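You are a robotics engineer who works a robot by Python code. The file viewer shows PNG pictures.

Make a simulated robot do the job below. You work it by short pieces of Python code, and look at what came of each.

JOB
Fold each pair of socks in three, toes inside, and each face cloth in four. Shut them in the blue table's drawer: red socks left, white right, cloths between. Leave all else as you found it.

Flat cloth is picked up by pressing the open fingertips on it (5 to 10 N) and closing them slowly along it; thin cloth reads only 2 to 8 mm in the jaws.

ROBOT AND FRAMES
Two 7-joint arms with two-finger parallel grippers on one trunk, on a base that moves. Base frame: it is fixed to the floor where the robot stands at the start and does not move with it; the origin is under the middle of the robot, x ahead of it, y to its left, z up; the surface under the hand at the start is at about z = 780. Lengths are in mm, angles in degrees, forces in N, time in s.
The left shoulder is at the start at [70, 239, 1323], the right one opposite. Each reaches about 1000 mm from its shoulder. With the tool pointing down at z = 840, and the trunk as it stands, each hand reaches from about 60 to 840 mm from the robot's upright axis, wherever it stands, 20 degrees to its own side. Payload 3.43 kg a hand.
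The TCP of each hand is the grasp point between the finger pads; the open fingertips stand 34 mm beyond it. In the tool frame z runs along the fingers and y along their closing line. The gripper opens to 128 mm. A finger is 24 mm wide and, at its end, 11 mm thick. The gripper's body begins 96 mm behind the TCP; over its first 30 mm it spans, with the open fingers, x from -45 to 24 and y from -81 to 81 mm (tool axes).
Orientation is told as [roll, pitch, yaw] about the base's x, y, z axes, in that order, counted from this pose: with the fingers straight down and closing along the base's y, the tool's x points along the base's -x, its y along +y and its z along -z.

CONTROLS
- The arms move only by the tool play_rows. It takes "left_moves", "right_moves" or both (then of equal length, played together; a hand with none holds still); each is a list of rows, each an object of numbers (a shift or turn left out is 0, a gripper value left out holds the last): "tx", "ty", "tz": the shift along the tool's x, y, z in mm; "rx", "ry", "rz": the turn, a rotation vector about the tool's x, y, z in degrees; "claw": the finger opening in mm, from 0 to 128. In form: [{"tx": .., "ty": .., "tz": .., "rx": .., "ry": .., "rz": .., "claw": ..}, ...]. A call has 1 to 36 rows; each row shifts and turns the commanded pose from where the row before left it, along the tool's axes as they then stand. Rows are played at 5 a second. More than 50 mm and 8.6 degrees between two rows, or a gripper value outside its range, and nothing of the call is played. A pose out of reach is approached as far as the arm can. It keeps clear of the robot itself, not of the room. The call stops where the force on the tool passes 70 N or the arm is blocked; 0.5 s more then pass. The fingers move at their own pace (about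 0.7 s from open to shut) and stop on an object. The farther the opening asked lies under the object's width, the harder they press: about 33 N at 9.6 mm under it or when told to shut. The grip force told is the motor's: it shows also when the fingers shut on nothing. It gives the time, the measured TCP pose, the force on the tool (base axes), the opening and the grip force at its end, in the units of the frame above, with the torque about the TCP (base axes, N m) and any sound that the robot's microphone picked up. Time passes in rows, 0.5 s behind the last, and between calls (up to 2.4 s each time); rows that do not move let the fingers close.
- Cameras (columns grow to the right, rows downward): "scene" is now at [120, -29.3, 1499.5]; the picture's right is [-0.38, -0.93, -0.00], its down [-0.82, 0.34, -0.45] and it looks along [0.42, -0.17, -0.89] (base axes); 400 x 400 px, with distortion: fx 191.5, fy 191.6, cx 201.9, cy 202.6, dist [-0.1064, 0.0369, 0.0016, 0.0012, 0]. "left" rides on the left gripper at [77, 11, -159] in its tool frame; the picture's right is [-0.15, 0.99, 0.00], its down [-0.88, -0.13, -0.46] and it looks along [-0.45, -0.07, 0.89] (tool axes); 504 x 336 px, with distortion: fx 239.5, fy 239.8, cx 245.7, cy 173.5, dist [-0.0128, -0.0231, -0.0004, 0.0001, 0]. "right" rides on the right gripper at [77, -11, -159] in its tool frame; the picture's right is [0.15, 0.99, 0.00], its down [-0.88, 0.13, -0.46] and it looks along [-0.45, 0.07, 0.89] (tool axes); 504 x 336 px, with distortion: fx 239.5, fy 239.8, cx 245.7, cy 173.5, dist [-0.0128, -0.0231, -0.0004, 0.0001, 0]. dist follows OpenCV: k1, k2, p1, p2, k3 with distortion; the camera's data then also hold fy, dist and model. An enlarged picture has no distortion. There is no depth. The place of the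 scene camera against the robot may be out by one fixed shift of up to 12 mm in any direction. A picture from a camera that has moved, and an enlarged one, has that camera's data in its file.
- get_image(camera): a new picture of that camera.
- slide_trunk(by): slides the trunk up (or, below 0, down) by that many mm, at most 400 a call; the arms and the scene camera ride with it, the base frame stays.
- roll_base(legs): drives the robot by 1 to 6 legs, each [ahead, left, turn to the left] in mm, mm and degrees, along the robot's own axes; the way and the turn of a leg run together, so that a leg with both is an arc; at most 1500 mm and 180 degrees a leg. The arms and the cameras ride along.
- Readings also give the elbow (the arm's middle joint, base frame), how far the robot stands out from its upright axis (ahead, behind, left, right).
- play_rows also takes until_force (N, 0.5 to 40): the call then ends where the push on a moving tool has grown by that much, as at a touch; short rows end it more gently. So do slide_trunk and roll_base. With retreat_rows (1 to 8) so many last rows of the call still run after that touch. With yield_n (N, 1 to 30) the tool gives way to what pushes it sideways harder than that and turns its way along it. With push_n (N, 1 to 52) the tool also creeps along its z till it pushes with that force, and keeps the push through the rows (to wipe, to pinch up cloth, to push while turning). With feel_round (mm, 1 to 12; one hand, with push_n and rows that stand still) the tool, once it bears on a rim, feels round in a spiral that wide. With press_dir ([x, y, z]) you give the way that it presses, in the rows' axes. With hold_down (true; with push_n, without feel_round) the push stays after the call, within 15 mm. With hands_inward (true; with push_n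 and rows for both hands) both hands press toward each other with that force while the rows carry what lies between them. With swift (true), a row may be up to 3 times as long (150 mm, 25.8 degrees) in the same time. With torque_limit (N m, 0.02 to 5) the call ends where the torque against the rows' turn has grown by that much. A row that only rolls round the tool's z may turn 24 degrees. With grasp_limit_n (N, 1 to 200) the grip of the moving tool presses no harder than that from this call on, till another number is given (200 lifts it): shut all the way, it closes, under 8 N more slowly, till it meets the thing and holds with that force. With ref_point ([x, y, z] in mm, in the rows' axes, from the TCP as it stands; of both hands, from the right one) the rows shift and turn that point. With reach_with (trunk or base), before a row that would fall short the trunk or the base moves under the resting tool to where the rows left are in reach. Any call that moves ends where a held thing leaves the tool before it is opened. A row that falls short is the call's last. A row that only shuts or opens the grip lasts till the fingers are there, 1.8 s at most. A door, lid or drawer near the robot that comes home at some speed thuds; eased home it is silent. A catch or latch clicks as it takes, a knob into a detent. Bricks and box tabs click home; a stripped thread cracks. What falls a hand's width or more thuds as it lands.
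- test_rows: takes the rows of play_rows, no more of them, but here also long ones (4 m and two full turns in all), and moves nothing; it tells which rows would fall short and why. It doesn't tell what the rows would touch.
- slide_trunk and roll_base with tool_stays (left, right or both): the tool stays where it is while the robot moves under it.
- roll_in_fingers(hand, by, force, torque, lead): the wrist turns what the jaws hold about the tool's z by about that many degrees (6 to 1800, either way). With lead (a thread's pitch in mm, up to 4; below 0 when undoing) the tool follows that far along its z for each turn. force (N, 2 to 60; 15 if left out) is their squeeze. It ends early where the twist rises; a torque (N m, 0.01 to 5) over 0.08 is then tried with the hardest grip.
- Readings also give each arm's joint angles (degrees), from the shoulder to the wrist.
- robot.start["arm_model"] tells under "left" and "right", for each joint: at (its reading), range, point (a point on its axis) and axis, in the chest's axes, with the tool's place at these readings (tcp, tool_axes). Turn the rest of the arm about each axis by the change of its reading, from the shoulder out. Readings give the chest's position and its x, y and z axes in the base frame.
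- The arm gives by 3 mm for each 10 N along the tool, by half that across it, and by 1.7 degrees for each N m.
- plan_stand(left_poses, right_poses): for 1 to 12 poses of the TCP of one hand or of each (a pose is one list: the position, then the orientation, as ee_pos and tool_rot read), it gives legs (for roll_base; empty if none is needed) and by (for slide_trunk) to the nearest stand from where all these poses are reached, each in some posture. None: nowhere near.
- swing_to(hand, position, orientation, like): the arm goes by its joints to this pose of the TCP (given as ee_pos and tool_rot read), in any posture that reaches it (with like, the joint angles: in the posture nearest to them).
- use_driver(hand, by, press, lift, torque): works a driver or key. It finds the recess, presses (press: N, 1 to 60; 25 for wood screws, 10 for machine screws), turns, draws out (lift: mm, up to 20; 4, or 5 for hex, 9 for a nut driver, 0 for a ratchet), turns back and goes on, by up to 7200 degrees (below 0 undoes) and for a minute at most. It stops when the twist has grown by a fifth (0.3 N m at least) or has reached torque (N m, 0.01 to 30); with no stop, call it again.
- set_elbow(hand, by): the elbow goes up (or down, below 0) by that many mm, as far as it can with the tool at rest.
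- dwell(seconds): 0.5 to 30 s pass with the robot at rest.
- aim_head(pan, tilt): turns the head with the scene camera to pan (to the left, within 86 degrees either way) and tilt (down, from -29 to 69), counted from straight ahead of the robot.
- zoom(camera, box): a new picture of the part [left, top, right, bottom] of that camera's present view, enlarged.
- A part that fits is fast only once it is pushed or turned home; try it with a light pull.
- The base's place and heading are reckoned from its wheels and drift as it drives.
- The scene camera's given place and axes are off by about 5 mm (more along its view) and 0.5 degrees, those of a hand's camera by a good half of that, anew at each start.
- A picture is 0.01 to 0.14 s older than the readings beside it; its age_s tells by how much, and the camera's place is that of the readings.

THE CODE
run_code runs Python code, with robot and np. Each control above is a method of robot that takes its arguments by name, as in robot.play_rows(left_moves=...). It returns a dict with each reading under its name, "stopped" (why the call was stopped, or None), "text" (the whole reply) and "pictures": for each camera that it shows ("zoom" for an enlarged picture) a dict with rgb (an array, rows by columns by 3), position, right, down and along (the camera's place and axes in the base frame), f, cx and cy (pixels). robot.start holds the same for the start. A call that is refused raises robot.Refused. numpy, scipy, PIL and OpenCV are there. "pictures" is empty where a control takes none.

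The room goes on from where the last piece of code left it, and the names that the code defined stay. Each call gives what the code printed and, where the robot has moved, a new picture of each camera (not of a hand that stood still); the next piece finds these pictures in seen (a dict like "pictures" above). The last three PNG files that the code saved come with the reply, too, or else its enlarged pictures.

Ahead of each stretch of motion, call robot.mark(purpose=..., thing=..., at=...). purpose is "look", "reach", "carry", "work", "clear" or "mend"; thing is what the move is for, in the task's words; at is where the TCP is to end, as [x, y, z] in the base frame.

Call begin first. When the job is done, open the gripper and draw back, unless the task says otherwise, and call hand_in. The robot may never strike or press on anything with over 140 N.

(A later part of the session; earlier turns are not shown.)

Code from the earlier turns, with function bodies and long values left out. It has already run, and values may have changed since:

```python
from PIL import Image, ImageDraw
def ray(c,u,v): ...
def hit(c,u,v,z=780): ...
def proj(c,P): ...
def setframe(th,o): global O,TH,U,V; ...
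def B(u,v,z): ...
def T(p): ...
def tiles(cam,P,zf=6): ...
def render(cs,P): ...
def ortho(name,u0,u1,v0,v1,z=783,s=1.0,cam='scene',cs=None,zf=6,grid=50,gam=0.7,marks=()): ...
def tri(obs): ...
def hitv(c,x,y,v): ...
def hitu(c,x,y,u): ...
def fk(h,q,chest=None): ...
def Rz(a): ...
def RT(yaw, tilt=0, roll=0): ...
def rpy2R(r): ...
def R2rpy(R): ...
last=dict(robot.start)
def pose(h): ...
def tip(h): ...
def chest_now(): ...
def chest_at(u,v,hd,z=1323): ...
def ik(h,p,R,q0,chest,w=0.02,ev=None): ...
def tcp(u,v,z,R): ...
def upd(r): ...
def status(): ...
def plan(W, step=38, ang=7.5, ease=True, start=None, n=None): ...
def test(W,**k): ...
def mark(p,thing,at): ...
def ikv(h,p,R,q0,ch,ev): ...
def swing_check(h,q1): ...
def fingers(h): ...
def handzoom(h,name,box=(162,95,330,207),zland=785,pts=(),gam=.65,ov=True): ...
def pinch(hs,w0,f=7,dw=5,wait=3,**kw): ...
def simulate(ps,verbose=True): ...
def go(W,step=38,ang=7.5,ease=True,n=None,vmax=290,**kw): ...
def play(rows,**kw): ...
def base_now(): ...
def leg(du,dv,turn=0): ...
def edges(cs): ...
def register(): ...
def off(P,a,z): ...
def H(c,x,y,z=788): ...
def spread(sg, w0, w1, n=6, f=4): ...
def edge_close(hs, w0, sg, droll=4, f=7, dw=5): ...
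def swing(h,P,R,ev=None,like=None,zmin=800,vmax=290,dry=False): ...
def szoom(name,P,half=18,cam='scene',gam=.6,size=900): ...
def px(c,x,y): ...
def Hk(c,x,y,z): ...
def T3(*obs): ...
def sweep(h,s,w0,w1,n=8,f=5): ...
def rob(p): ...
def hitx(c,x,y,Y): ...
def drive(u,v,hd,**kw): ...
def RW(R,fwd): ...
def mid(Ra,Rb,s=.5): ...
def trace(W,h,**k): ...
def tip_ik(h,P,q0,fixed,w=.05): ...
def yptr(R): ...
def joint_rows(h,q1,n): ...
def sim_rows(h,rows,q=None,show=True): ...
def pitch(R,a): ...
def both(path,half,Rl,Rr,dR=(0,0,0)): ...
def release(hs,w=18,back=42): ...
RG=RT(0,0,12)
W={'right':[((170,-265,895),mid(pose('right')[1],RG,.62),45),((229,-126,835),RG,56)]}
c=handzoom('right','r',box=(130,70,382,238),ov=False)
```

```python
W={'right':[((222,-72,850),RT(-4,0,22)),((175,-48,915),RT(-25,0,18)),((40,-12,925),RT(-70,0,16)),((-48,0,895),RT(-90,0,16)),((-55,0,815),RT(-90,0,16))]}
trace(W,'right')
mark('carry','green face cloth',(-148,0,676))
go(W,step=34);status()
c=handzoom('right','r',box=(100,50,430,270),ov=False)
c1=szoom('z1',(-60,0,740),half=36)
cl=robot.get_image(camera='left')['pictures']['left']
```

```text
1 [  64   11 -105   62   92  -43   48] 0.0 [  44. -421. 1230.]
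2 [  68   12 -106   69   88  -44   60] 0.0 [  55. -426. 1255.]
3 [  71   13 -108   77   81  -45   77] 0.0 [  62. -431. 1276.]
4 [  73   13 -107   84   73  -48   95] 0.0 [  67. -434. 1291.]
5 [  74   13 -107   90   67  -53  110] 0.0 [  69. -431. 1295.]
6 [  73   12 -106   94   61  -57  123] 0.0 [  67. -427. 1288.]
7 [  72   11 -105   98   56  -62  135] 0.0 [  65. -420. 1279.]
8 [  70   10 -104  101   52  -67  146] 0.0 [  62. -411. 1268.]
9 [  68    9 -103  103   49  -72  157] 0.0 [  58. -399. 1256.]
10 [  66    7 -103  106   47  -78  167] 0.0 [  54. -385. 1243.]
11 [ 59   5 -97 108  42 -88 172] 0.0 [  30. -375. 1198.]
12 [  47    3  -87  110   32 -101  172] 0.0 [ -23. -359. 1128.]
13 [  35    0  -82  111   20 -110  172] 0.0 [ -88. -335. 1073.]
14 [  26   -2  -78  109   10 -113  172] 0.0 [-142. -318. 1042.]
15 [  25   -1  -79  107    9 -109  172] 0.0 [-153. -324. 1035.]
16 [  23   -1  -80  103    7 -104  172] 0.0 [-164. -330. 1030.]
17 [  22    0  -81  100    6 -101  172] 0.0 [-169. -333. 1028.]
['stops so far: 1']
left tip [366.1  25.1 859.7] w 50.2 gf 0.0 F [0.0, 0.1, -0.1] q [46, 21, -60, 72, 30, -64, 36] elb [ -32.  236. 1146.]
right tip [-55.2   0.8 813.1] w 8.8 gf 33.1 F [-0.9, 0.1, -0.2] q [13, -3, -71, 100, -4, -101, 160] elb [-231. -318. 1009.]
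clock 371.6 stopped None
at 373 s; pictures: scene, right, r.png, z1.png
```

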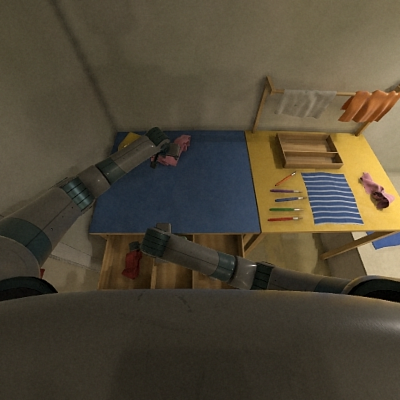

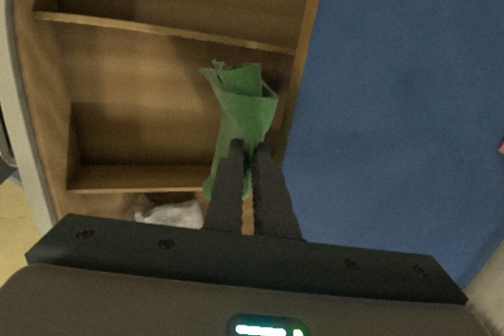

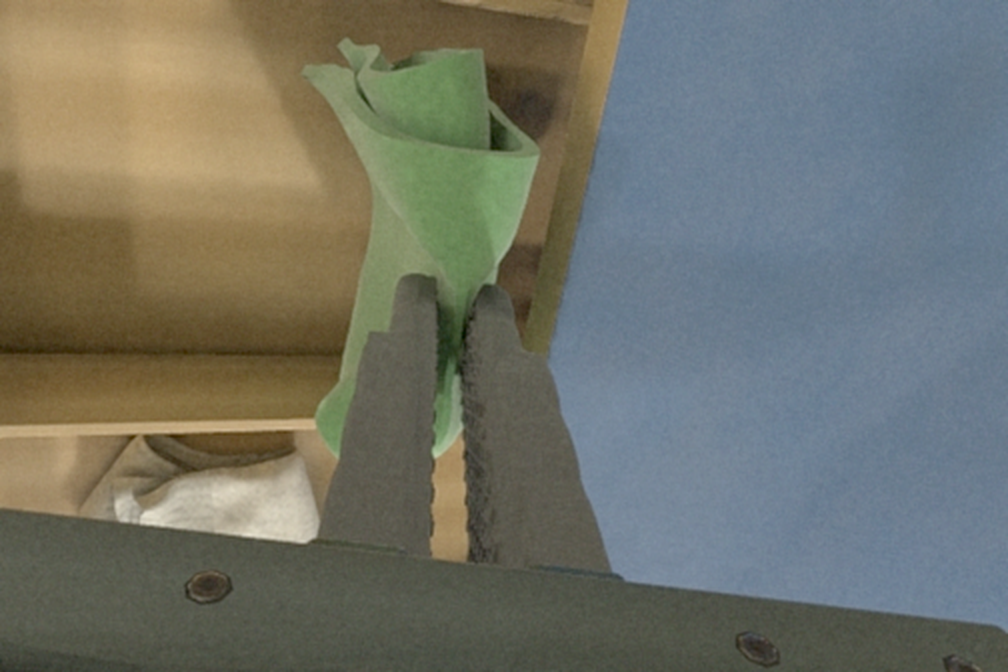

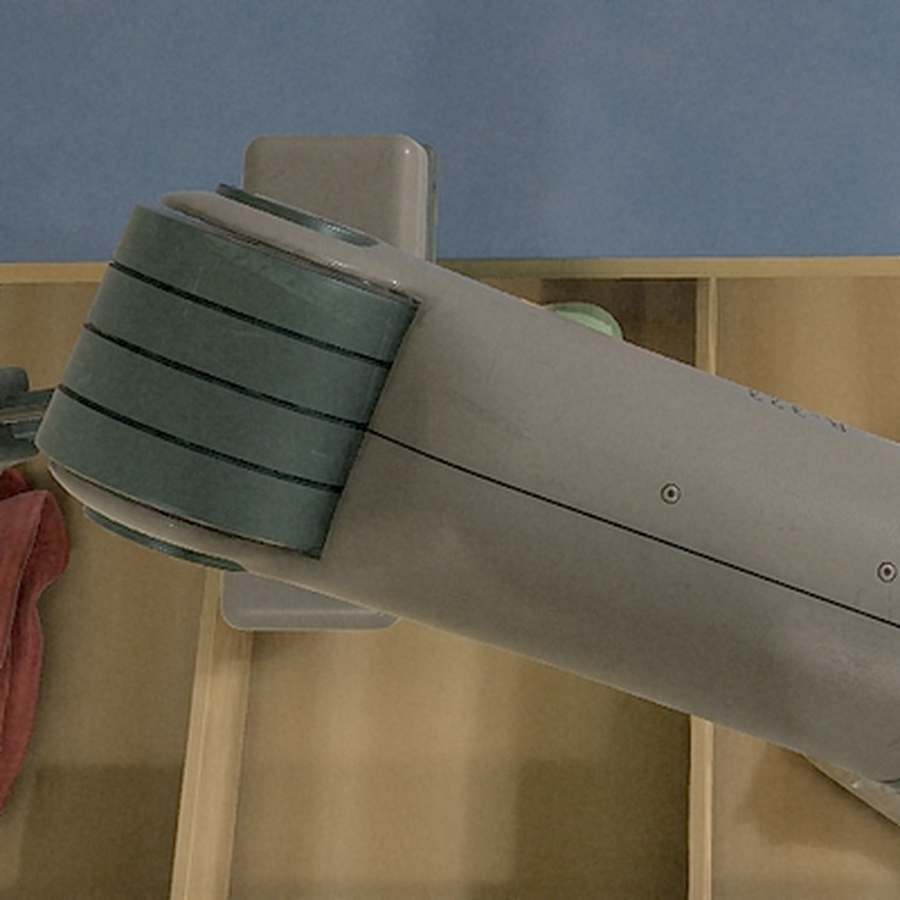

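```python
for xy in [(305,70),(345,42),(378,45),(483,50),(538,155),(318,415),(372,180)]:
    print(xy,[H(c,*xy,z).tolist() for z in (700,730,780,815)])
print(T(c['position']))
for xy in [(100,22),(500,8),(0,432),(300,425),(0,353),(300,353)]:
    print(xy,[H(c,*xy,z).tolist() for z in (662,725)])
c3=szoom('z3',(-50,0,780),half=70,cam='left')
```

```text
(305, 70) [[-86.8, 51.4, 700.0], [-90.1, 54.0, 730.0], [-95.6, 58.4, 780.0], [-99.5, 61.4, 815.0]]
(345, 42) [[-72.3, 63.2, 700.0], [-77.1, 64.7, 730.0], [-85.1, 67.0, 780.0], [-90.7, 68.7, 815.0]]
(378, 45) [[-59.5, 63.9, 700.0], [-65.6, 65.3, 730.0], [-75.7, 67.6, 780.0], [-82.8, 69.1, 815.0]]
(483, 50) [[-16.5, 68.0, 700.0], [-26.9, 69.0, 730.0], [-44.3, 70.5, 780.0], [-56.5, 71.6, 815.0]]
(538, 155) [[17.0, 29.6, 700.0], [3.1, 34.5, 730.0], [-19.9, 42.5, 780.0], [-36.0, 48.1, 815.0]]
(318, 415) [[-70.8, -104.2, 700.0], [-75.7, -85.8, 730.0], [-84.0, -55.2, 780.0], [-89.7, -33.8, 815.0]]
(372, 180) [[-56.3, 12.0, 700.0], [-62.7, 18.6, 730.0], [-73.4, 29.6, 780.0], [-80.8, 37.3, 815.0]]
[-119.56154233   77.33182276  996.5       ]
(100, 22) [[-162.9, 55.2, 662.0], [-154.7, 59.4, 725.0]]
(500, 8) [[1.5, 84.8, 662.0], [-21.3, 83.4, 725.0]]
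(0, 432) [[-219.0, -134.8, 662.0], [-200.3, -94.9, 725.0]]
(300, 425) [[-74.0, -133.8, 662.0], [-82.6, -94.0, 725.0]]
(0, 353) [[-214.1, -91.5, 662.0], [-196.3, -59.7, 725.0]]
(300, 353) [[-76.6, -89.2, 662.0], [-84.7, -57.9, 725.0]]
at 373 s; pictures: z3.png
```

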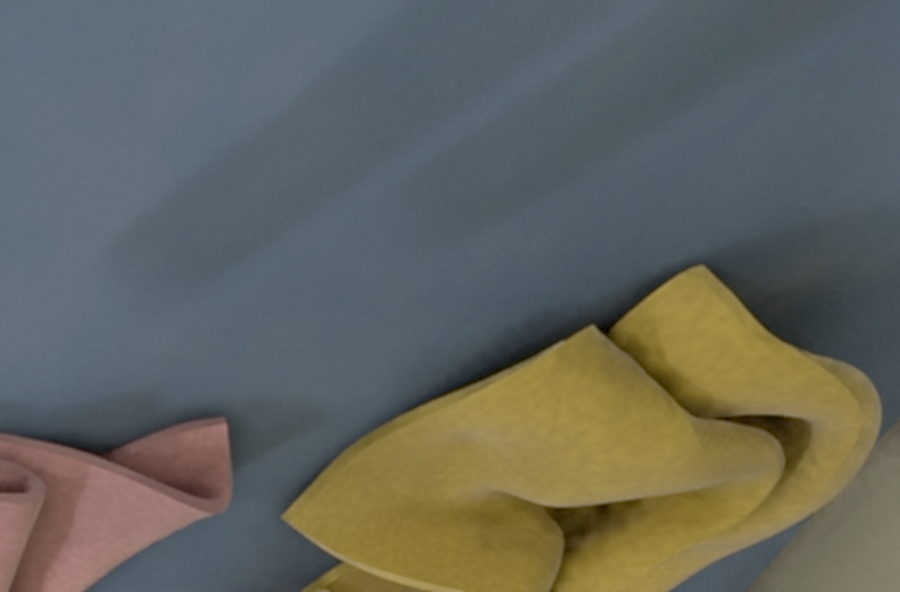

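```python
RD=RT(-90,0,16)
W={'right':[((-42,0,793),RD),((-66,0,781),RD),((-92,0,768),RD),((-112,0,745),RD)]}
trace(W,'right',step=16)
go(W,step=16);status()
c=handzoom('right','r',box=(100,50,430,270),ov=False)
```

```text
1 [ 14  -2 -70  98  -3 -99 160] 0.0 [-226. -317. 1010.]
2 [ 14  -2 -70  96  -3 -97 160] 0.0 [-225. -318. 1011.]
3 [ 13  -2 -71  96  -3 -97 160] 0.0 [-231. -319. 1009.]
4 [ 12  -2 -72  96  -5 -96 161] 0.0 [-241. -321. 1006.]
5 [ 11  -2 -73  96  -6 -96 162] 0.0 [-250. -323. 1004.]
6 [ 10  -1 -74  96  -7 -95 163] 0.0 [-258. -324. 1002.]
7 [  9  -1 -75  95  -7 -94 164] 0.0 [-265. -326. 1001.]
8 [  8  -1 -75  94  -8 -93 164] 0.0 [-271. -327. 1000.]
9 [  8  -1 -75  94  -8 -92 165] 0.0 [-273. -327.  999.]
['stops so far: 1']
left tip [365.9  25.  860. ] w 50.2 gf 0.1 F [-0.3, 0.2, -0.5] q [46, 21, -60, 72, 30, -64, 35] elb [ -32.  236. 1146.]
right tip [-112.2    0.4  745.1] w 8.8 gf 32.7 F [0.0, -0.6, 0.0] q [-2, -5, -64, 94, -19, -89, 152] elb [-342. -302.  997.]
clock 375.4 stopped None
at 375 s; pictures: scene, right, r.png
```

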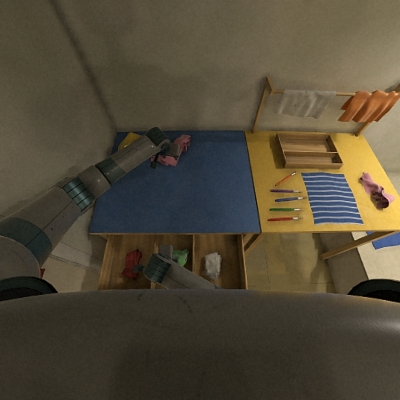

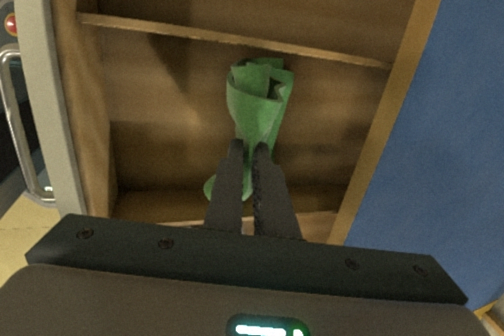

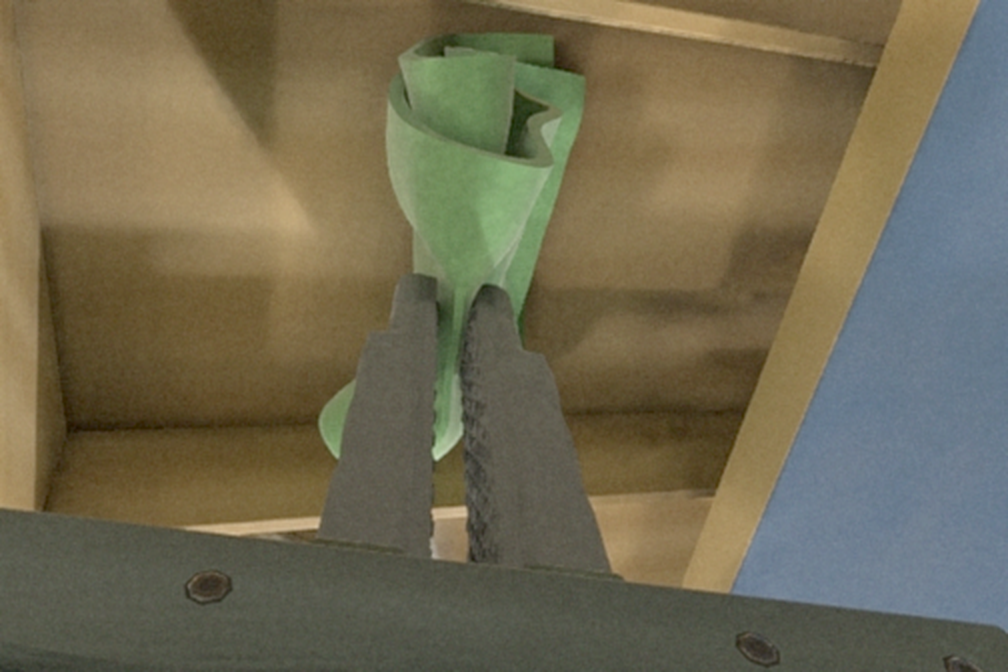

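```python
W={'right':[((-134,0,712),RD),((-152,0,678),RT(-90,0,15))]}
go(W,step=20);status()
c=handzoom('right','r0',box=(100,50,430,270),ov=False)
mark('clear','green face cloth',(-150,0,800))
p0=tip('right')
W={'right':[(p0+[-1,0,0],None,18),(p0+[-3,0,1],None,27),(p0+[-10,0,25],None,27),((-160,-5,770),RT(-90,0,10),30),((-140,-30,830),RT(-88,-4,10),30)]}
go(W,step=30);status()
c=handzoom('right','r',box=(100,20,430,240),ov=False)
```

```text
['stops so far: 1']
left tip [366.   25.1 859.9] w 50.2 gf 0.1 F [0.1, 0.3, -0.2] q [46, 21, -60, 72, 30, -64, 35] elb [ -32.  236. 1146.]
right tip [-152.3    0.1  678.1] w 8.8 gf 32.9 F [-0.5, 0.1, 0.9] q [-7, -6, -62, 84, -23, -78, 154] elb [-376. -298.  999.]
clock 377.3 stopped None
['stops so far: 1']
left tip [365.9  25.  859.9] w 50.2 gf 0.1 F [-0.6, 1.2, 0.1] q [46, 21, -60, 72, 30, -64, 35] elb [ -32.  236. 1146.]
right tip [-139.3  -30.1  830.2] w 29.8 gf 0.0 F [-0.3, -0.3, -0.1] q [-7, -3, -58, 114, -13, -103, 141] elb [-372. -318.  996.]
clock 379.7 stopped None
at 380 s; pictures: scene, right, r0.png, r.png
```

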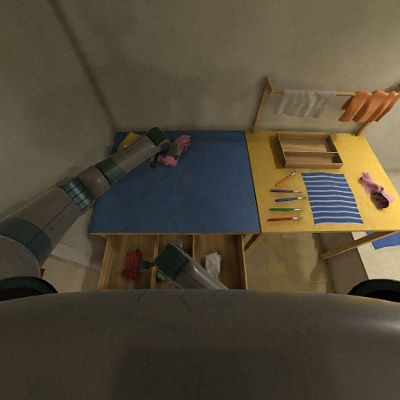

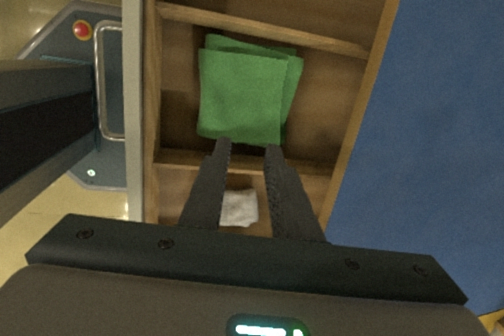

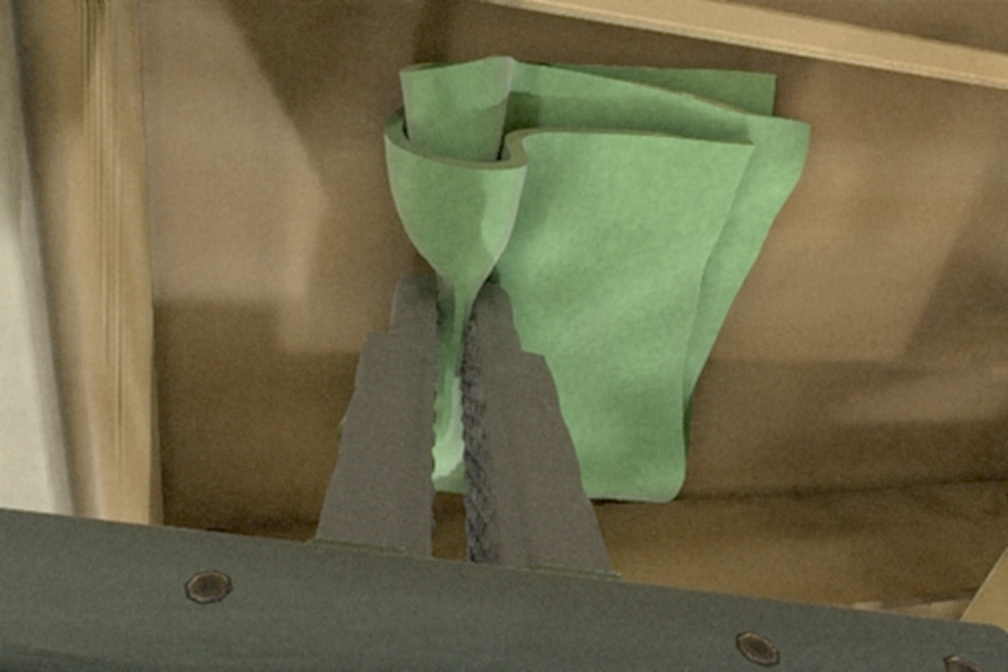

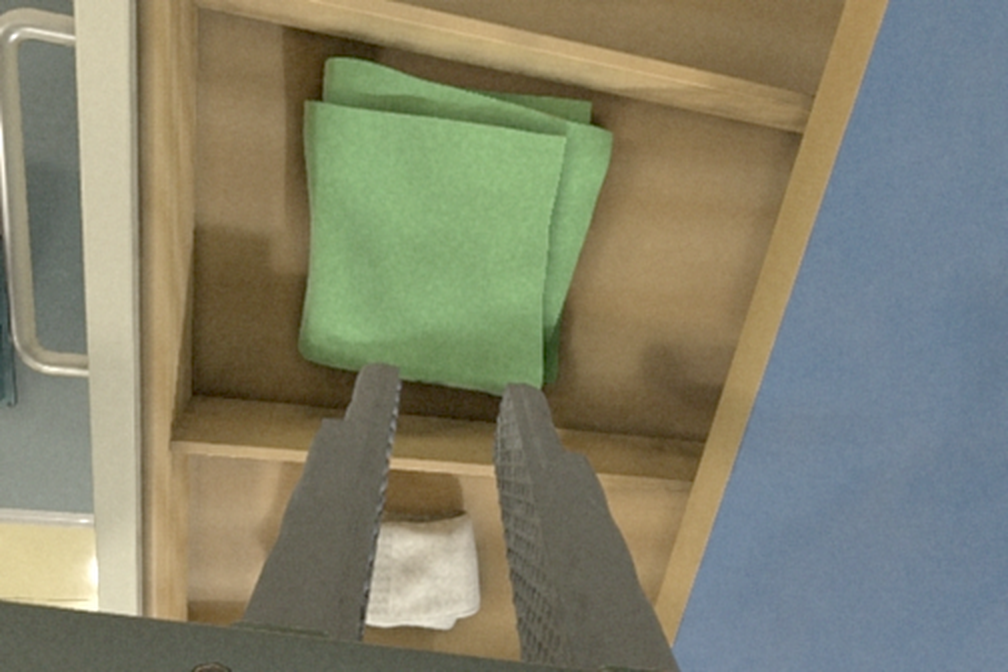

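```python
for n,xy,z in [('c2',(590,101),669),('c3',(611,133),673),('c4',(566,136),678),('foldL',(305,102),680),('foldR',(301,355),675),('farR',(556,382),668),('innerL',(327,60),675)]: print(n,H(c,*xy,z))
cs,_=ortho('o1',-260,20,-130,130,s=3,z=673,cam='right',grid=20,zf=3)
cl=handzoom('left','l',box=(150,50,390,210),zland=783)
c1=szoom('z1',(410,40,790),half=20)
```

```text
c2 [-55.4  75.8 669. ]
c3 [-42.9  63.9 673. ]
c4 [-66.6  58.4 678. ]
foldL [-186.7   50.9  680. ]
foldR [-178.6  -61.9  675. ]
farR [-38.9 -62.4 668. ]
innerL [-179.   69.  675.]
at 380 s; pictures: o1.png, l.png, z1.png
```

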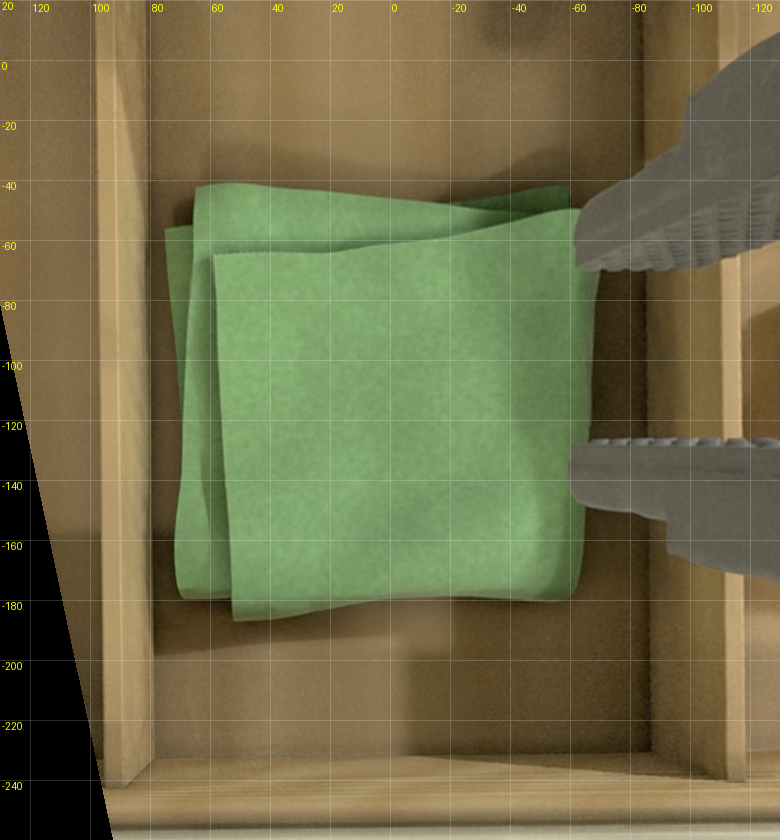

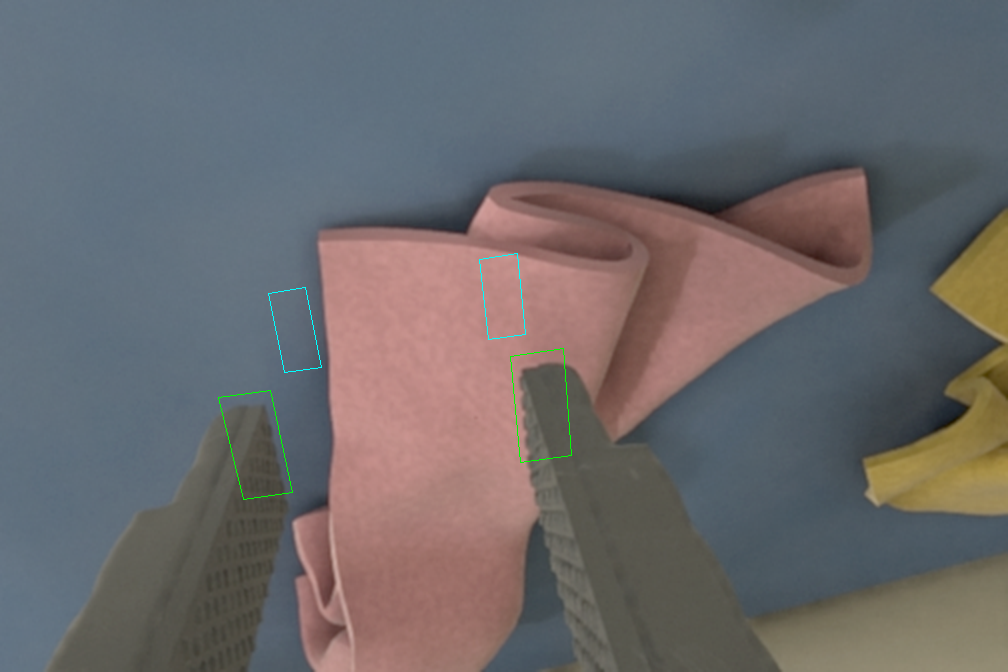

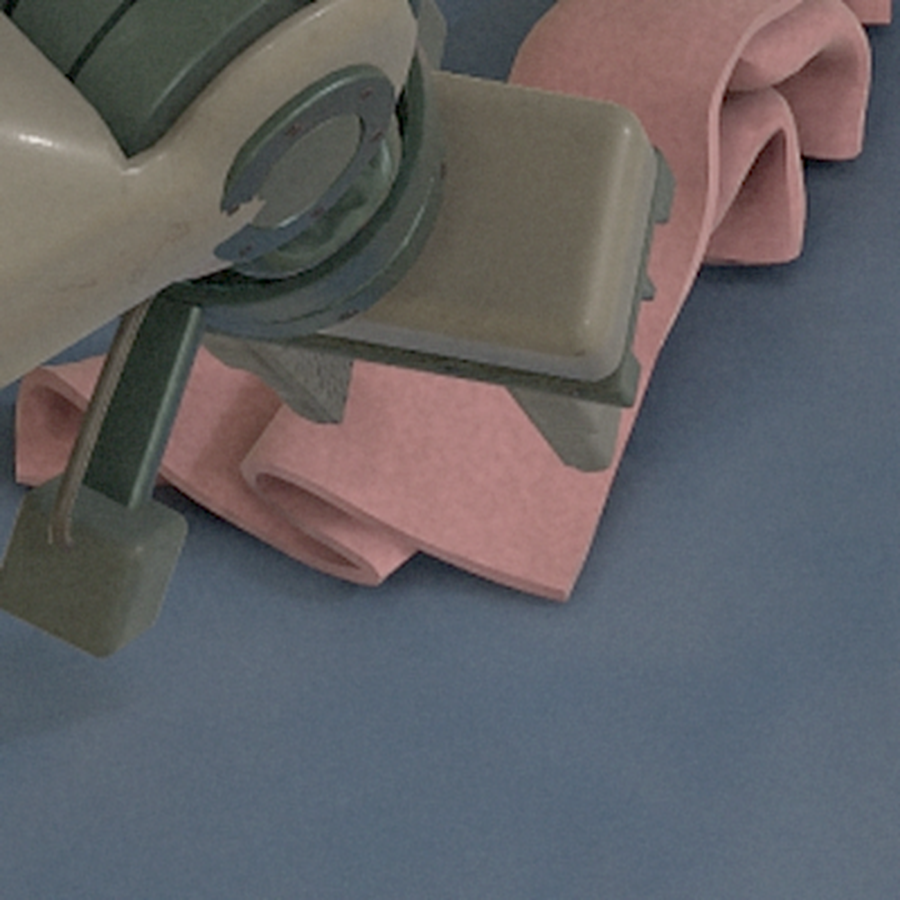

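```python
def TL(c,x,y): return (dict(c,k=2),x,y)
P1,e=T3(TL(cl,319,239),(c1,566,594));print(P1,e)
for xy in [(319,239),(326,340),(334,440),(400,236),(468,243),(468,233),(492,190)]: print(xy,H(cl,*xy,785),H(cl,*xy,792))
for xy in [(566,594),(612,470),(420,548),(375,582)]: print(xy,Hk(c1,*xy,785),Hk(c1,*xy,792))
```

```text
[371.1  10.9 785.1] [0.2 0.2]
(319, 239) [371.4  10.8 785. ] [366.   12.4 792. ]
(326, 340) [406.2  -0.7 785. ] [399.6   1.3 792. ]
(334, 440) [449.8 -14.7 785. ] [441.8 -12.3 792. ]
(400, 236) [378.9  31.  785. ] [373.2  31.9 792. ]
(468, 243) [388.4  47.4 785. ] [382.5  47.7 792. ]
(468, 233) [385.2  48.2 785. ] [379.3  48.5 792. ]
(492, 190) [374.4  57.4 785. ] [368.9  57.4 792. ]
(566, 594) [370.9  10.9 785. ] [365.3   9.7 792. ]
(612, 470) [409.9   1.7 785. ] [403.9   0.6 792. ]
(420, 548) [385.4  47.8 785. ] [379.6  46.3 792. ]
(375, 582) [374.8  58.  785. ] [369.2  56.5 792. ]
at 380 s; pictures: none, as the robot has not moved
```

```python
RP=RT(-18,28,4.5)
mark('reach','pink face cloth',(390.6,9.9,788))
W={'left':[((383,12,815),RP,42),((390.6,9.9,789),RP,40)]}
go(W,step=25);status()
play({'left':[{},{},{}]},push_n=7);status()
c0=handzoom('left','l0',box=(150,70,390,230),zland=0)
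edge_close(['left'],40,{'left':-1},droll=5,f=7);status()
cl=handzoom('left','l',box=(150,70,390,230),ov=False)
```

```text
['stops so far: 1']
left tip [390.4  10.2 789.5] w 39.2 gf 0.1 F [-0.4, 1.3, 0.9] q [46, 13, -62, 51, 32, -49, 23] elb [ -20.  179. 1140.]
right tip [-139.5  -30.4  830.2] w 29.8 gf 0.0 F [-0.3, -0.2, -0.4] q [-7, -3, -58, 114, -13, -103, 141] elb [-372. -318.  996.]
clock 381.3 stopped None
['stops so far: 1']
left tip [391.2   9.9 788.5] w 39.2 gf 0.0 F [-1.2, 1.1, 3.0] q [46, 13, -62, 50, 32, -49, 23] elb [ -19.  177. 1141.]
right tip [-139.6  -30.5  830.2] w 29.8 gf 0.1 F [-0.4, -0.2, -0.2] q [-7, -3, -58, 114, -13, -103, 141] elb [-371. -318.  996.]
clock 382.1 stopped None
['stops so far: 1']
left tip [397.8  24.2 788.4] w 4.0 gf 27.2 F [-1.2, -0.3, 5.9] q [47, 12, -62, 49, 27, -50, 27] elb [ -16.  170. 1142.]
right tip [-139.5  -30.7  830.2] w 29.8 gf 0.0 F [0.0, 0.0, -0.3] q [-7, -3, -58, 114, -13, -103, 141] elb [-371. -318.  996.]
clock 384.5 stopped None
at 385 s; pictures: scene, left, l0.png, l.png
```

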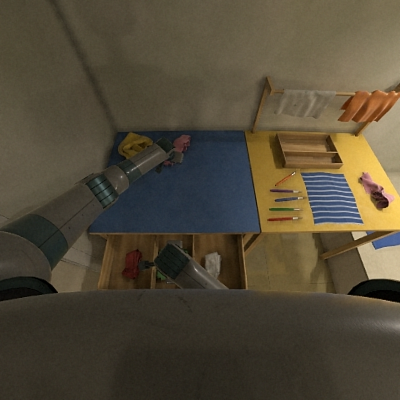

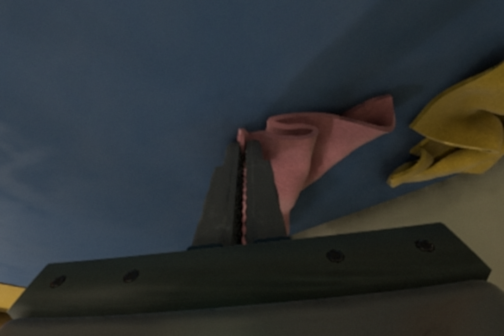

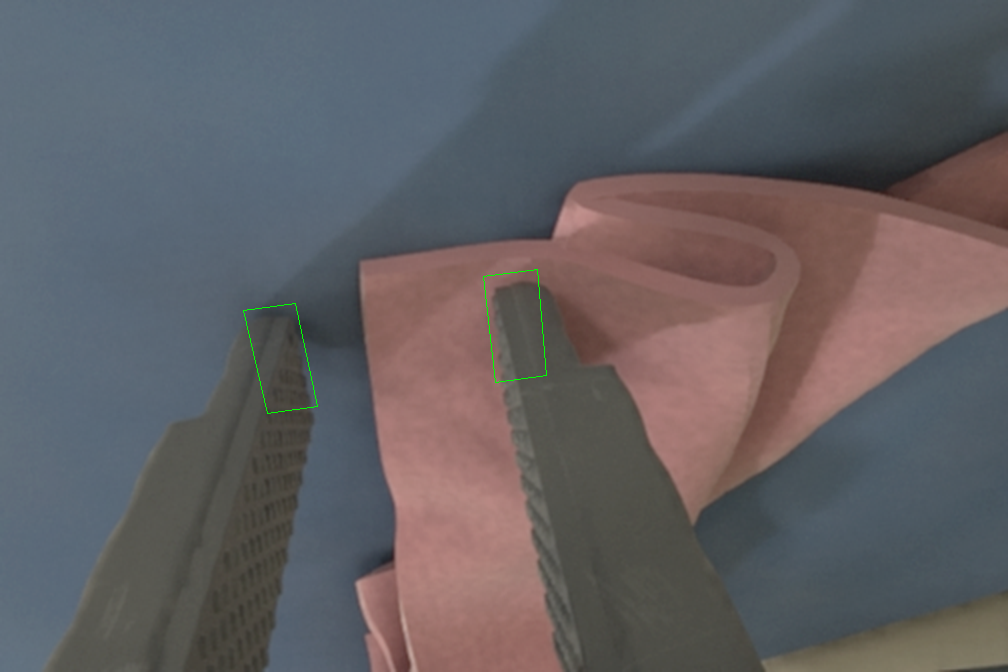

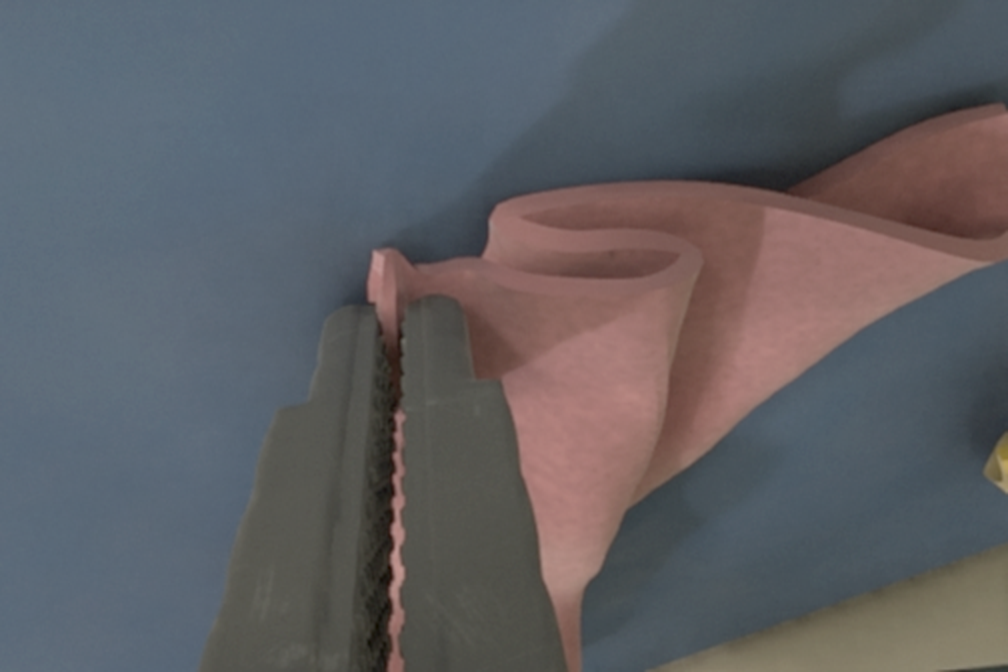

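```python
RL1=RW(RT(-90,24),40);Rp=pose('left')[1];Rr0=pose('right')[1]
RS=RT(-112,-72,0)
W={'left':[((385,15,880),mid(Rp,RL1,.2)),((310,-10,1040),mid(Rp,RL1,.65)),((205,-40,1155),RL1)],
   'right':[((-95,-110,885),mid(Rr0,RS,.25),34),((0,-240,935),mid(Rr0,RS,.65),40),((110,-270,935),RS,44)]}
trace(W,'left');trace(W,'right');test(W)
```

```text
1 [ 47  14 -63  53  27 -52  25] 0.0 [ -18.  185. 1145.]
2 [ 48  17 -64  62  27 -55  23] 0.0 [ -20.  212. 1150.]
3 [ 48  21 -65  70  27 -58  21] 0.0 [ -22.  236. 1158.]
4 [ 49  24 -67  78  28 -60  17] 0.0 [ -23.  261. 1169.]
5 [ 51  28 -68  86  29 -61  14] 0.0 [ -26.  285. 1182.]
6 [ 52  31 -69  93  30 -63  10] 0.0 [ -28.  307. 1196.]
7 [ 54  34 -71 100  31 -64   6] 0.0 [ -30.  328. 1212.]
8 [ 56  37 -72 106  33 -64   1] 0.0 [ -32.  345. 1229.]
9 [ 58  39 -72 112  35 -65  -3] 0.0 [ -33.  360. 1245.]
10 [ 61  41 -73 118  37 -66  -6] 0.0 [ -35.  373. 1261.]
11 [ 63  43 -74 123  39 -67 -10] 0.0 [ -37.  384. 1277.]
12 [ 65  45 -74 127  41 -68 -13] 0.0 [ -37.  391. 1290.]
13 [ 66  45 -74 129  42 -68 -14] 0.0 [ -38.  394. 1296.]
1 [  -7    0  -55  119   -9 -102  140] 0.0 [-373. -337.  995.]
2 [  -8    4  -49  126   -2 -100  139] 0.0 [-377. -371.  994.]
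3 [ -9   8 -42 131   7 -97 138] 0.0 [-379. -405.  996.]
4 [ -9  12 -35 134  17 -93 137] 0.0 [-381. -439. 1001.]
5 [-10  17 -27 135  28 -88 136] 0.0 [-382. -476. 1009.]
6 [-11  21 -19 134  39 -83 134] 0.0 [-384. -508. 1020.]
7 [-11  24 -13 131  50 -78 130] 0.0 [-386. -531. 1029.]
8 [-11  25  -9 126  59 -74 125] 0.0 [-384. -541. 1033.]
9 [-10  24  -6 120  67 -71 120] 0.0 [-378. -541. 1032.]
10 [ -9  24  -3 114  74 -69 114] 0.0 [-366. -535. 1029.]
11 [ -6  22  -1 107  81 -69 109] 0.0 [-350. -526. 1024.]
12 [ -4  20   0 101  86 -69 105] 0.0 [-334. -515. 1020.]
13 [ -2  20   0  98  88 -69 103] 0.0 [-324. -509. 1018.]
rows 13
 sim left err 0.0 elbow v max 394 min z 1145 end [ -38.  394. 1296.] q [66, 45, -74, 129, 42, -68, -14]
 sim right err 0.0 elbow v max -337 min z 994 end [-324. -509. 1018.] q [-2, 20, 0, 98, 88, -69, 103]
every row is in reach
at 385 s; pictures: scene
```

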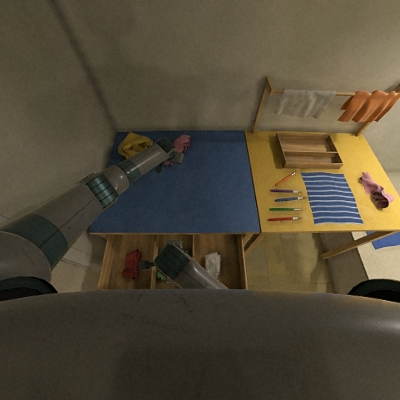

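```python
for ev in (120,170,220):
    q=swing('left',(205,-50,1155),RL1,ev=ev,dry=True)
```

```text
swing [  27.    2.  -11.  129.   24. -109.  -69.] 0.0 elbow [-116.  120. 1054.] min z 791.0 max elbow v 172.0
[[ 396.   25.  791.  -18.  172. 1141.  262.   22. 1026.]
 [ 376.  -43.  826.  -27.  165. 1129.  249.  -19. 1063.]
 [ 356.  -94.  874.  -38.  158. 1118.  233.  -45. 1109.]
 [ 336. -126.  927.  -49.  151. 1106.  214.  -55. 1157.]
 [ 316. -139.  983.  -61.  144. 1095.  192.  -51. 1206.]
 [ 294. -135. 1037.  -74.  138. 1084.  165.  -34. 1251.]
 [ 269. -117. 1085.  -87.  132. 1073.  132.   -7. 1290.]
 [ 240.  -87. 1125. -101.  126. 1063.   93.   25. 1321.]
 [ 205.  -50. 1155. -116.  120. 1054.   46.   60. 1344.]]
swing [  29.    9.  -17.  129.   29. -105.  -61.] 0.0 elbow [-107.  170. 1064.] min z 791.0 max elbow v 172.0
[[ 396.   25.  791.  -18.  172. 1141.  262.   22. 1026.]
 [ 377.  -33.  825.  -27.  171. 1131.  250.  -11. 1062.]
 [ 358.  -77.  869.  -37.  170. 1121.  234.  -31. 1104.]
 [ 339. -106.  920.  -47.  170. 1110.  216.  -39. 1151.]
 [ 318. -119.  974.  -58.  170. 1100.  193.  -35. 1198.]
 [ 295. -117. 1027.  -70.  169. 1091.  166.  -20. 1243.]
 [ 269. -104. 1076.  -82.  169. 1081.  132.    2. 1283.]
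 [ 239.  -80. 1120.  -94.  170. 1072.   93.   30. 1317.]
 [ 205.  -50. 1155. -107.  170. 1064.   46.   60. 1344.]]
swing [  31.   16.  -24.  129.   33. -100.  -53.] 0.0 elbow [ -96.  220. 1083.] min z 791.0 max elbow v 220.0
[[ 396.   25.  791.  -18.  172. 1141.  262.   22. 1026.]
 [ 380.  -23.  825.  -26.  178. 1133.  251.   -2. 1061.]
 [ 363.  -60.  868.  -35.  183. 1125.  236.  -17. 1102.]
 [ 344.  -85.  916.  -44.  189. 1117.  218.  -22. 1147.]
 [ 323.  -97.  969.  -54.  195. 1110.  195.  -18. 1192.]
 [ 299.  -99. 1021.  -64.  201. 1102.  167.   -6. 1237.]
 [ 272.  -90. 1071.  -74.  207. 1095.  133.   12. 1278.]
 [ 241.  -73. 1116.  -85.  214. 1089.   93.   35. 1314.]
 [ 205.  -50. 1155.  -96.  220. 1083.   46.   60. 1344.]]
at 385 s; pictures: none, as the robot has not moved
```

```python
W={'left':[((390,15,830),mid(Rp,RL1,.08)),((370,-20,880),mid(Rp,RL1,.22)),((345,-65,925),mid(Rp,RL1,.36))],
   'right':[((-95,-110,885),mid(Rr0,RS,.25),34),((0,-240,935),mid(Rr0,RS,.65),40),((110,-280,935),RS,44)]}
test(W)
mark('work','pink face cloth',(205,-50,1155))
go(W);status()
swing('left',(205,-50,1155),RL1,ev=200);status()
c1=szoom('z1',(205,-60,960),half=50)
cr=szoom('z2',(205,-60,940),half=110,cam='right')
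```

```text
rows 12
 sim left err 0.0 elbow v max 235 min z 1143 end [ -18.  235. 1162.] q [49, 21, -70, 85, 23, -65, 19]
 sim right err 0.0 elbow v max -336 min z 994 end [-324. -513. 1020.] q [-2, 20, 1, 97, 89, -70, 103]
every row is in reach
['stops so far: 1']
left tip [344.5 -63.8 921.7] w 4.0 gf 26.6 F [0.3, 0.6, -0.6] q [48, 21, -69, 86, 22, -66, 19] elb [ -22.  236. 1158.]
right tip [ 110.8 -280.5  935.7] w 42.8 gf 0.0 F [-1.0, -3.1, -0.5] q [-3, 22, -1, 99, 91, -66, 103] elb [-327. -531. 1024.]
clock 387.6 stopped None
swing [  30.   13.  -21.  129.   31. -103.  -56.] 0.0 elbow [-101.  200. 1074.] min z 924.0 max elbow v 238.0
left tip [ 205.   -63.1 1153.9] w 4.0 gf 27.1 F [0.7, 0.2, -1.0] q [47, 37, -50, 130, 41, -82, -28] elb [ -57.  344. 1193.]
right tip [ 112.3 -286.5  933.3] w 42.8 gf 0.0 F [-0.4, -3.0, -0.9] q [-3, 22, -1, 99, 90, -66, 104] elb [-329. -532. 1023.]
clock 390.1 stopped None
at 391 s; hardest press of base, trunk or arm so far: 54 N; pictures: scene, right, left, z1.png, z2.png
```

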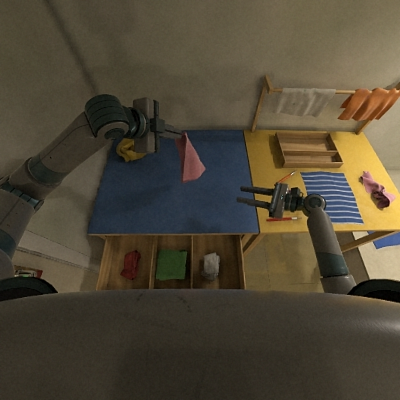

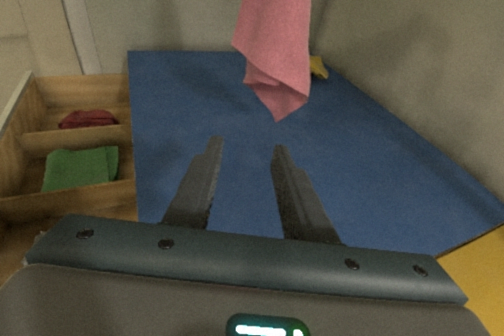

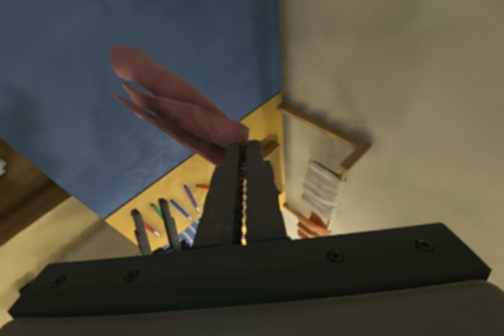

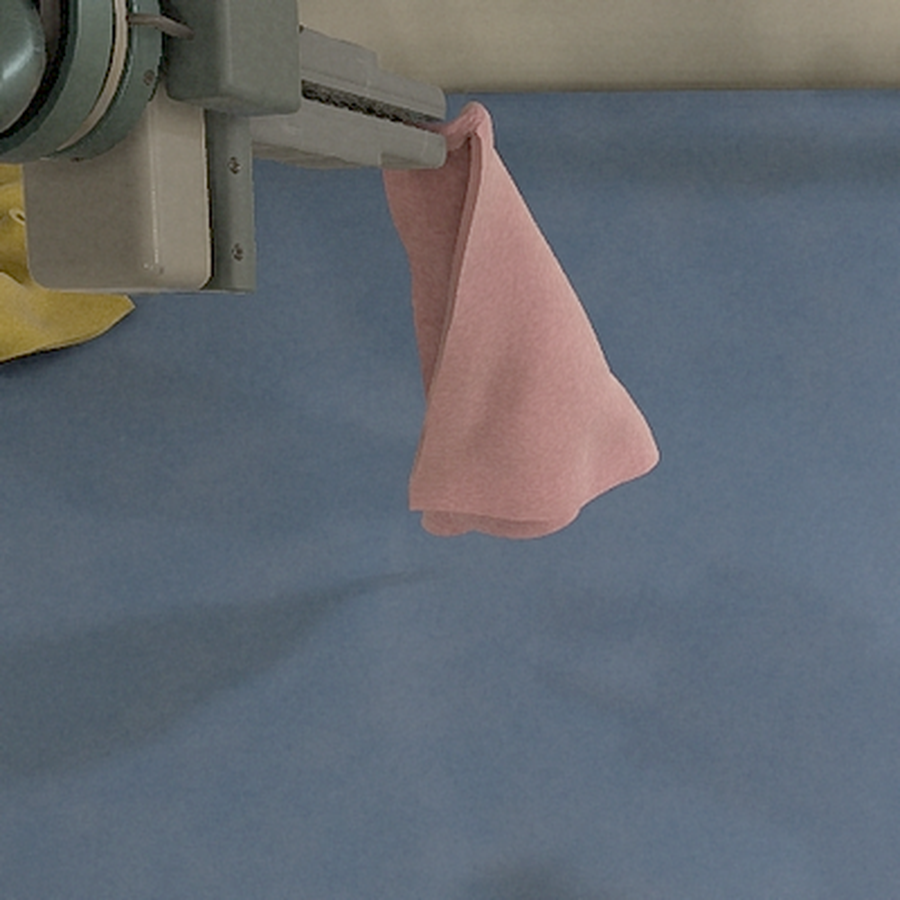

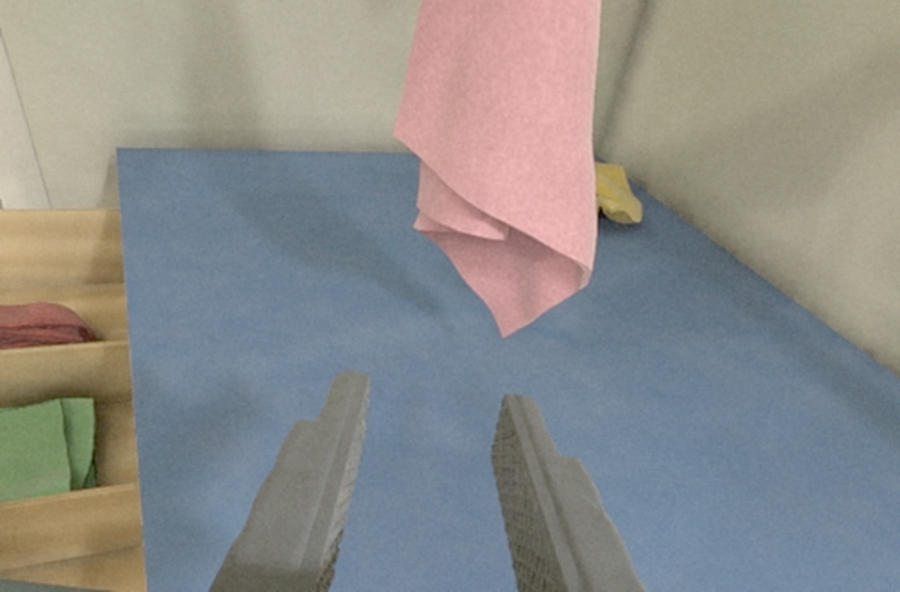

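```python
print(last['text'])
mark('mend','left elbow off the wall',tip('left'))
r=upd(robot.set_elbow(hand='left',by=-100));print(r['text']);status()
```

```text
clock: 390.1
left_ee_pos: [605.5, -263.0, 1177.8]
left_tool_rot: [42.3, -18.4, -127.1]
left_force: [0.7, 0.2, -1.0]
left_ft_torque: [-0.09, 0.03, 0.0]
left_gripper_width: 4.0
left_finger_force: 27.1
left_joint angles: [47.3, 36.6, -49.7, 130.5, 41.1, -82.0, -27.9]
left_elbow: [517.0, 190.0, 1193.0]
right_ee_pos: [431.3, -483.1, 943.8]
right_tool_rot: [0.0, 72.1, -132.9]
right_force: [-0.4, -3.0, -0.9]
right_ft_torque: [0.28, -0.14, 0.37]
right_gripper_width: 42.8
right_finger_force: 0.0
right_joint angles: [-3.1, 22.4, -1.4, 99.2, 90.1, -66.3, 103.5]
right_elbow: [-46.0, -533.0, 1023.0]
the left forearm leant on something, up to 54 N
trunk travel left (down, up): [-902.0, 38.0]
robot x, y, heading: [19.6, -125.1, -21.1]
stands out: [630.0, 300.0, 550.0, 480.0]
chest position: [26.6, -140.7, 1420.5]
chest axes: [[0.9338, -0.3576, -0.006], [0.3577, 0.9338, 0.007], [0.0031, -0.0087, 1.0]]
head pan, tilt: [-0.1, 62.0]
hardest press of base, trunk or arm so far: 54 N
stops so far: 1
clock: 392.1
left_ee_pos: [607.4, -255.1, 1181.2]
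left_tool_rot: [42.5, -18.3, -126.9]
left_force: [1.5, 0.1, -0.8]
left_ft_torque: [-0.04, 0.13, -0.08]
left_gripper_width: 4.0
left_finger_force: 26.5
left_joint angles: [45.7, 35.8, -47.0, 130.3, 41.3, -83.1, -29.9]
left_elbow: [511.0, 191.0, 1185.0]
left hand out of reach, approached as far as the arm can: row 1
right_ee_pos: [431.2, -478.0, 944.2]
right_tool_rot: [0.3, 72.1, -132.4]
right_force: [-0.1, -3.3, -0.7]
right_ft_torque: [0.27, -0.13, 0.46]
right_gripper_width: 42.8
right_finger_force: 0.0
right_joint angles: [-3.1, 22.3, -1.5, 98.9, 90.1, -66.2, 103.3]
right_elbow: [-44.0, -531.0, 1024.0]
the left forearm leant on something, up to 72 N
trunk travel left (down, up): [-902.0, 38.0]
robot x, y, heading: [21.1, -130.1, -21.1]
stands out: [620.0, 300.0, 550.0, 480.0]
chest position: [23.8, -137.1, 1421.5]
chest axes: [[0.9351, -0.3544, -0.0033], [0.3544, 0.9351, 0.0063], [0.0009, -0.007, 1.0]]
head pan, tilt: [-0.1, 62.0]
hardest press of base, trunk or arm so far: 72 N
stops so far: 2
stopped (left hand): the arm was blocked (forearm on something outside); the commanded pose is now the measured one
left tip [ 204.2  -55.  1157.4] w 4.0 gf 26.5 F [1.5, 0.1, -0.8] q [46, 36, -47, 130, 41, -83, -30] elb [ -63.  342. 1185.]
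right tip [ 110.3 -281.8  933.8] w 42.8 gf 0.0 F [-0.1, -3.3, -0.7] q [-3, 22, -2, 99, 90, -66, 103] elb [-328. -529. 1024.]
clock 392.1 stopped stopped (left hand): the arm was blocked (forearm on something outside); the commanded pose is now the measured one
at 392 s; hardest press of base, trunk or arm so far: 72 N; pictures: scene, right, left
```

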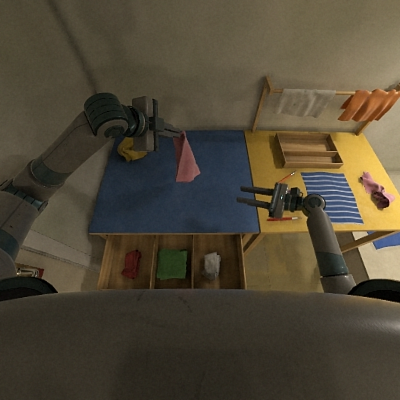

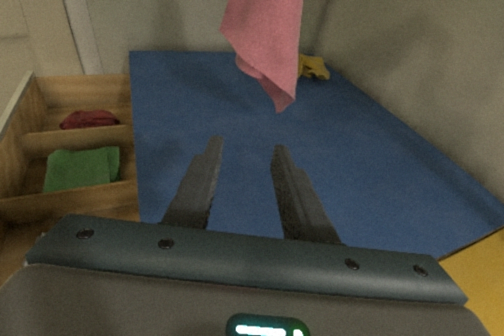

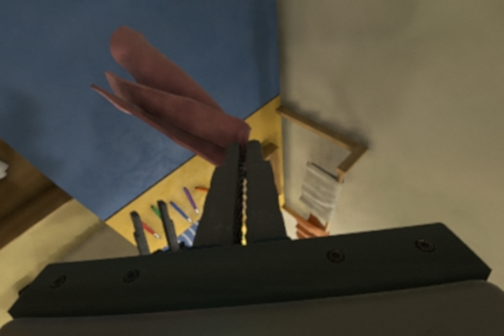

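```python
c=robot.zoom(camera='scene',box=[0,60,170,330])['pictures']['zoom']
im=Image.fromarray((255*(c['rgb']/255.)**.6).astype(np.uint8));im.resize((im.width*2,im.height*2),Image.LANCZOS).save('z1.png')
c=robot.zoom(camera='scene',box=[220,150,400,330])['pictures']['zoom']
im=Image.fromarray((255*(c['rgb']/255.)**.6).astype(np.uint8));im.resize((im.width*2,im.height*2),Image.LANCZOS).save('z2.png')
print(base_now())
pts,Rt=fk('left',np.array(last['left_joint angles']),chest_now());print(T(pts).round())
```

```text
(np.float64(-408.3694838521814), np.float64(-131.08461832723611), np.float64(-0.4207351699802331))
[[-337.   29. 1423.]
 [-337.  105. 1423.]
 [-262.  180. 1350.]
 [ -63.  337. 1187.]
 [  -8.  249. 1232.]
 [  42.   58. 1348.]
 [  75.   36. 1310.]
 [ 181.  -39. 1184.]]
at 395 s; hardest press of base, trunk or arm so far: 72 N; pictures: z1.png, z2.png
```

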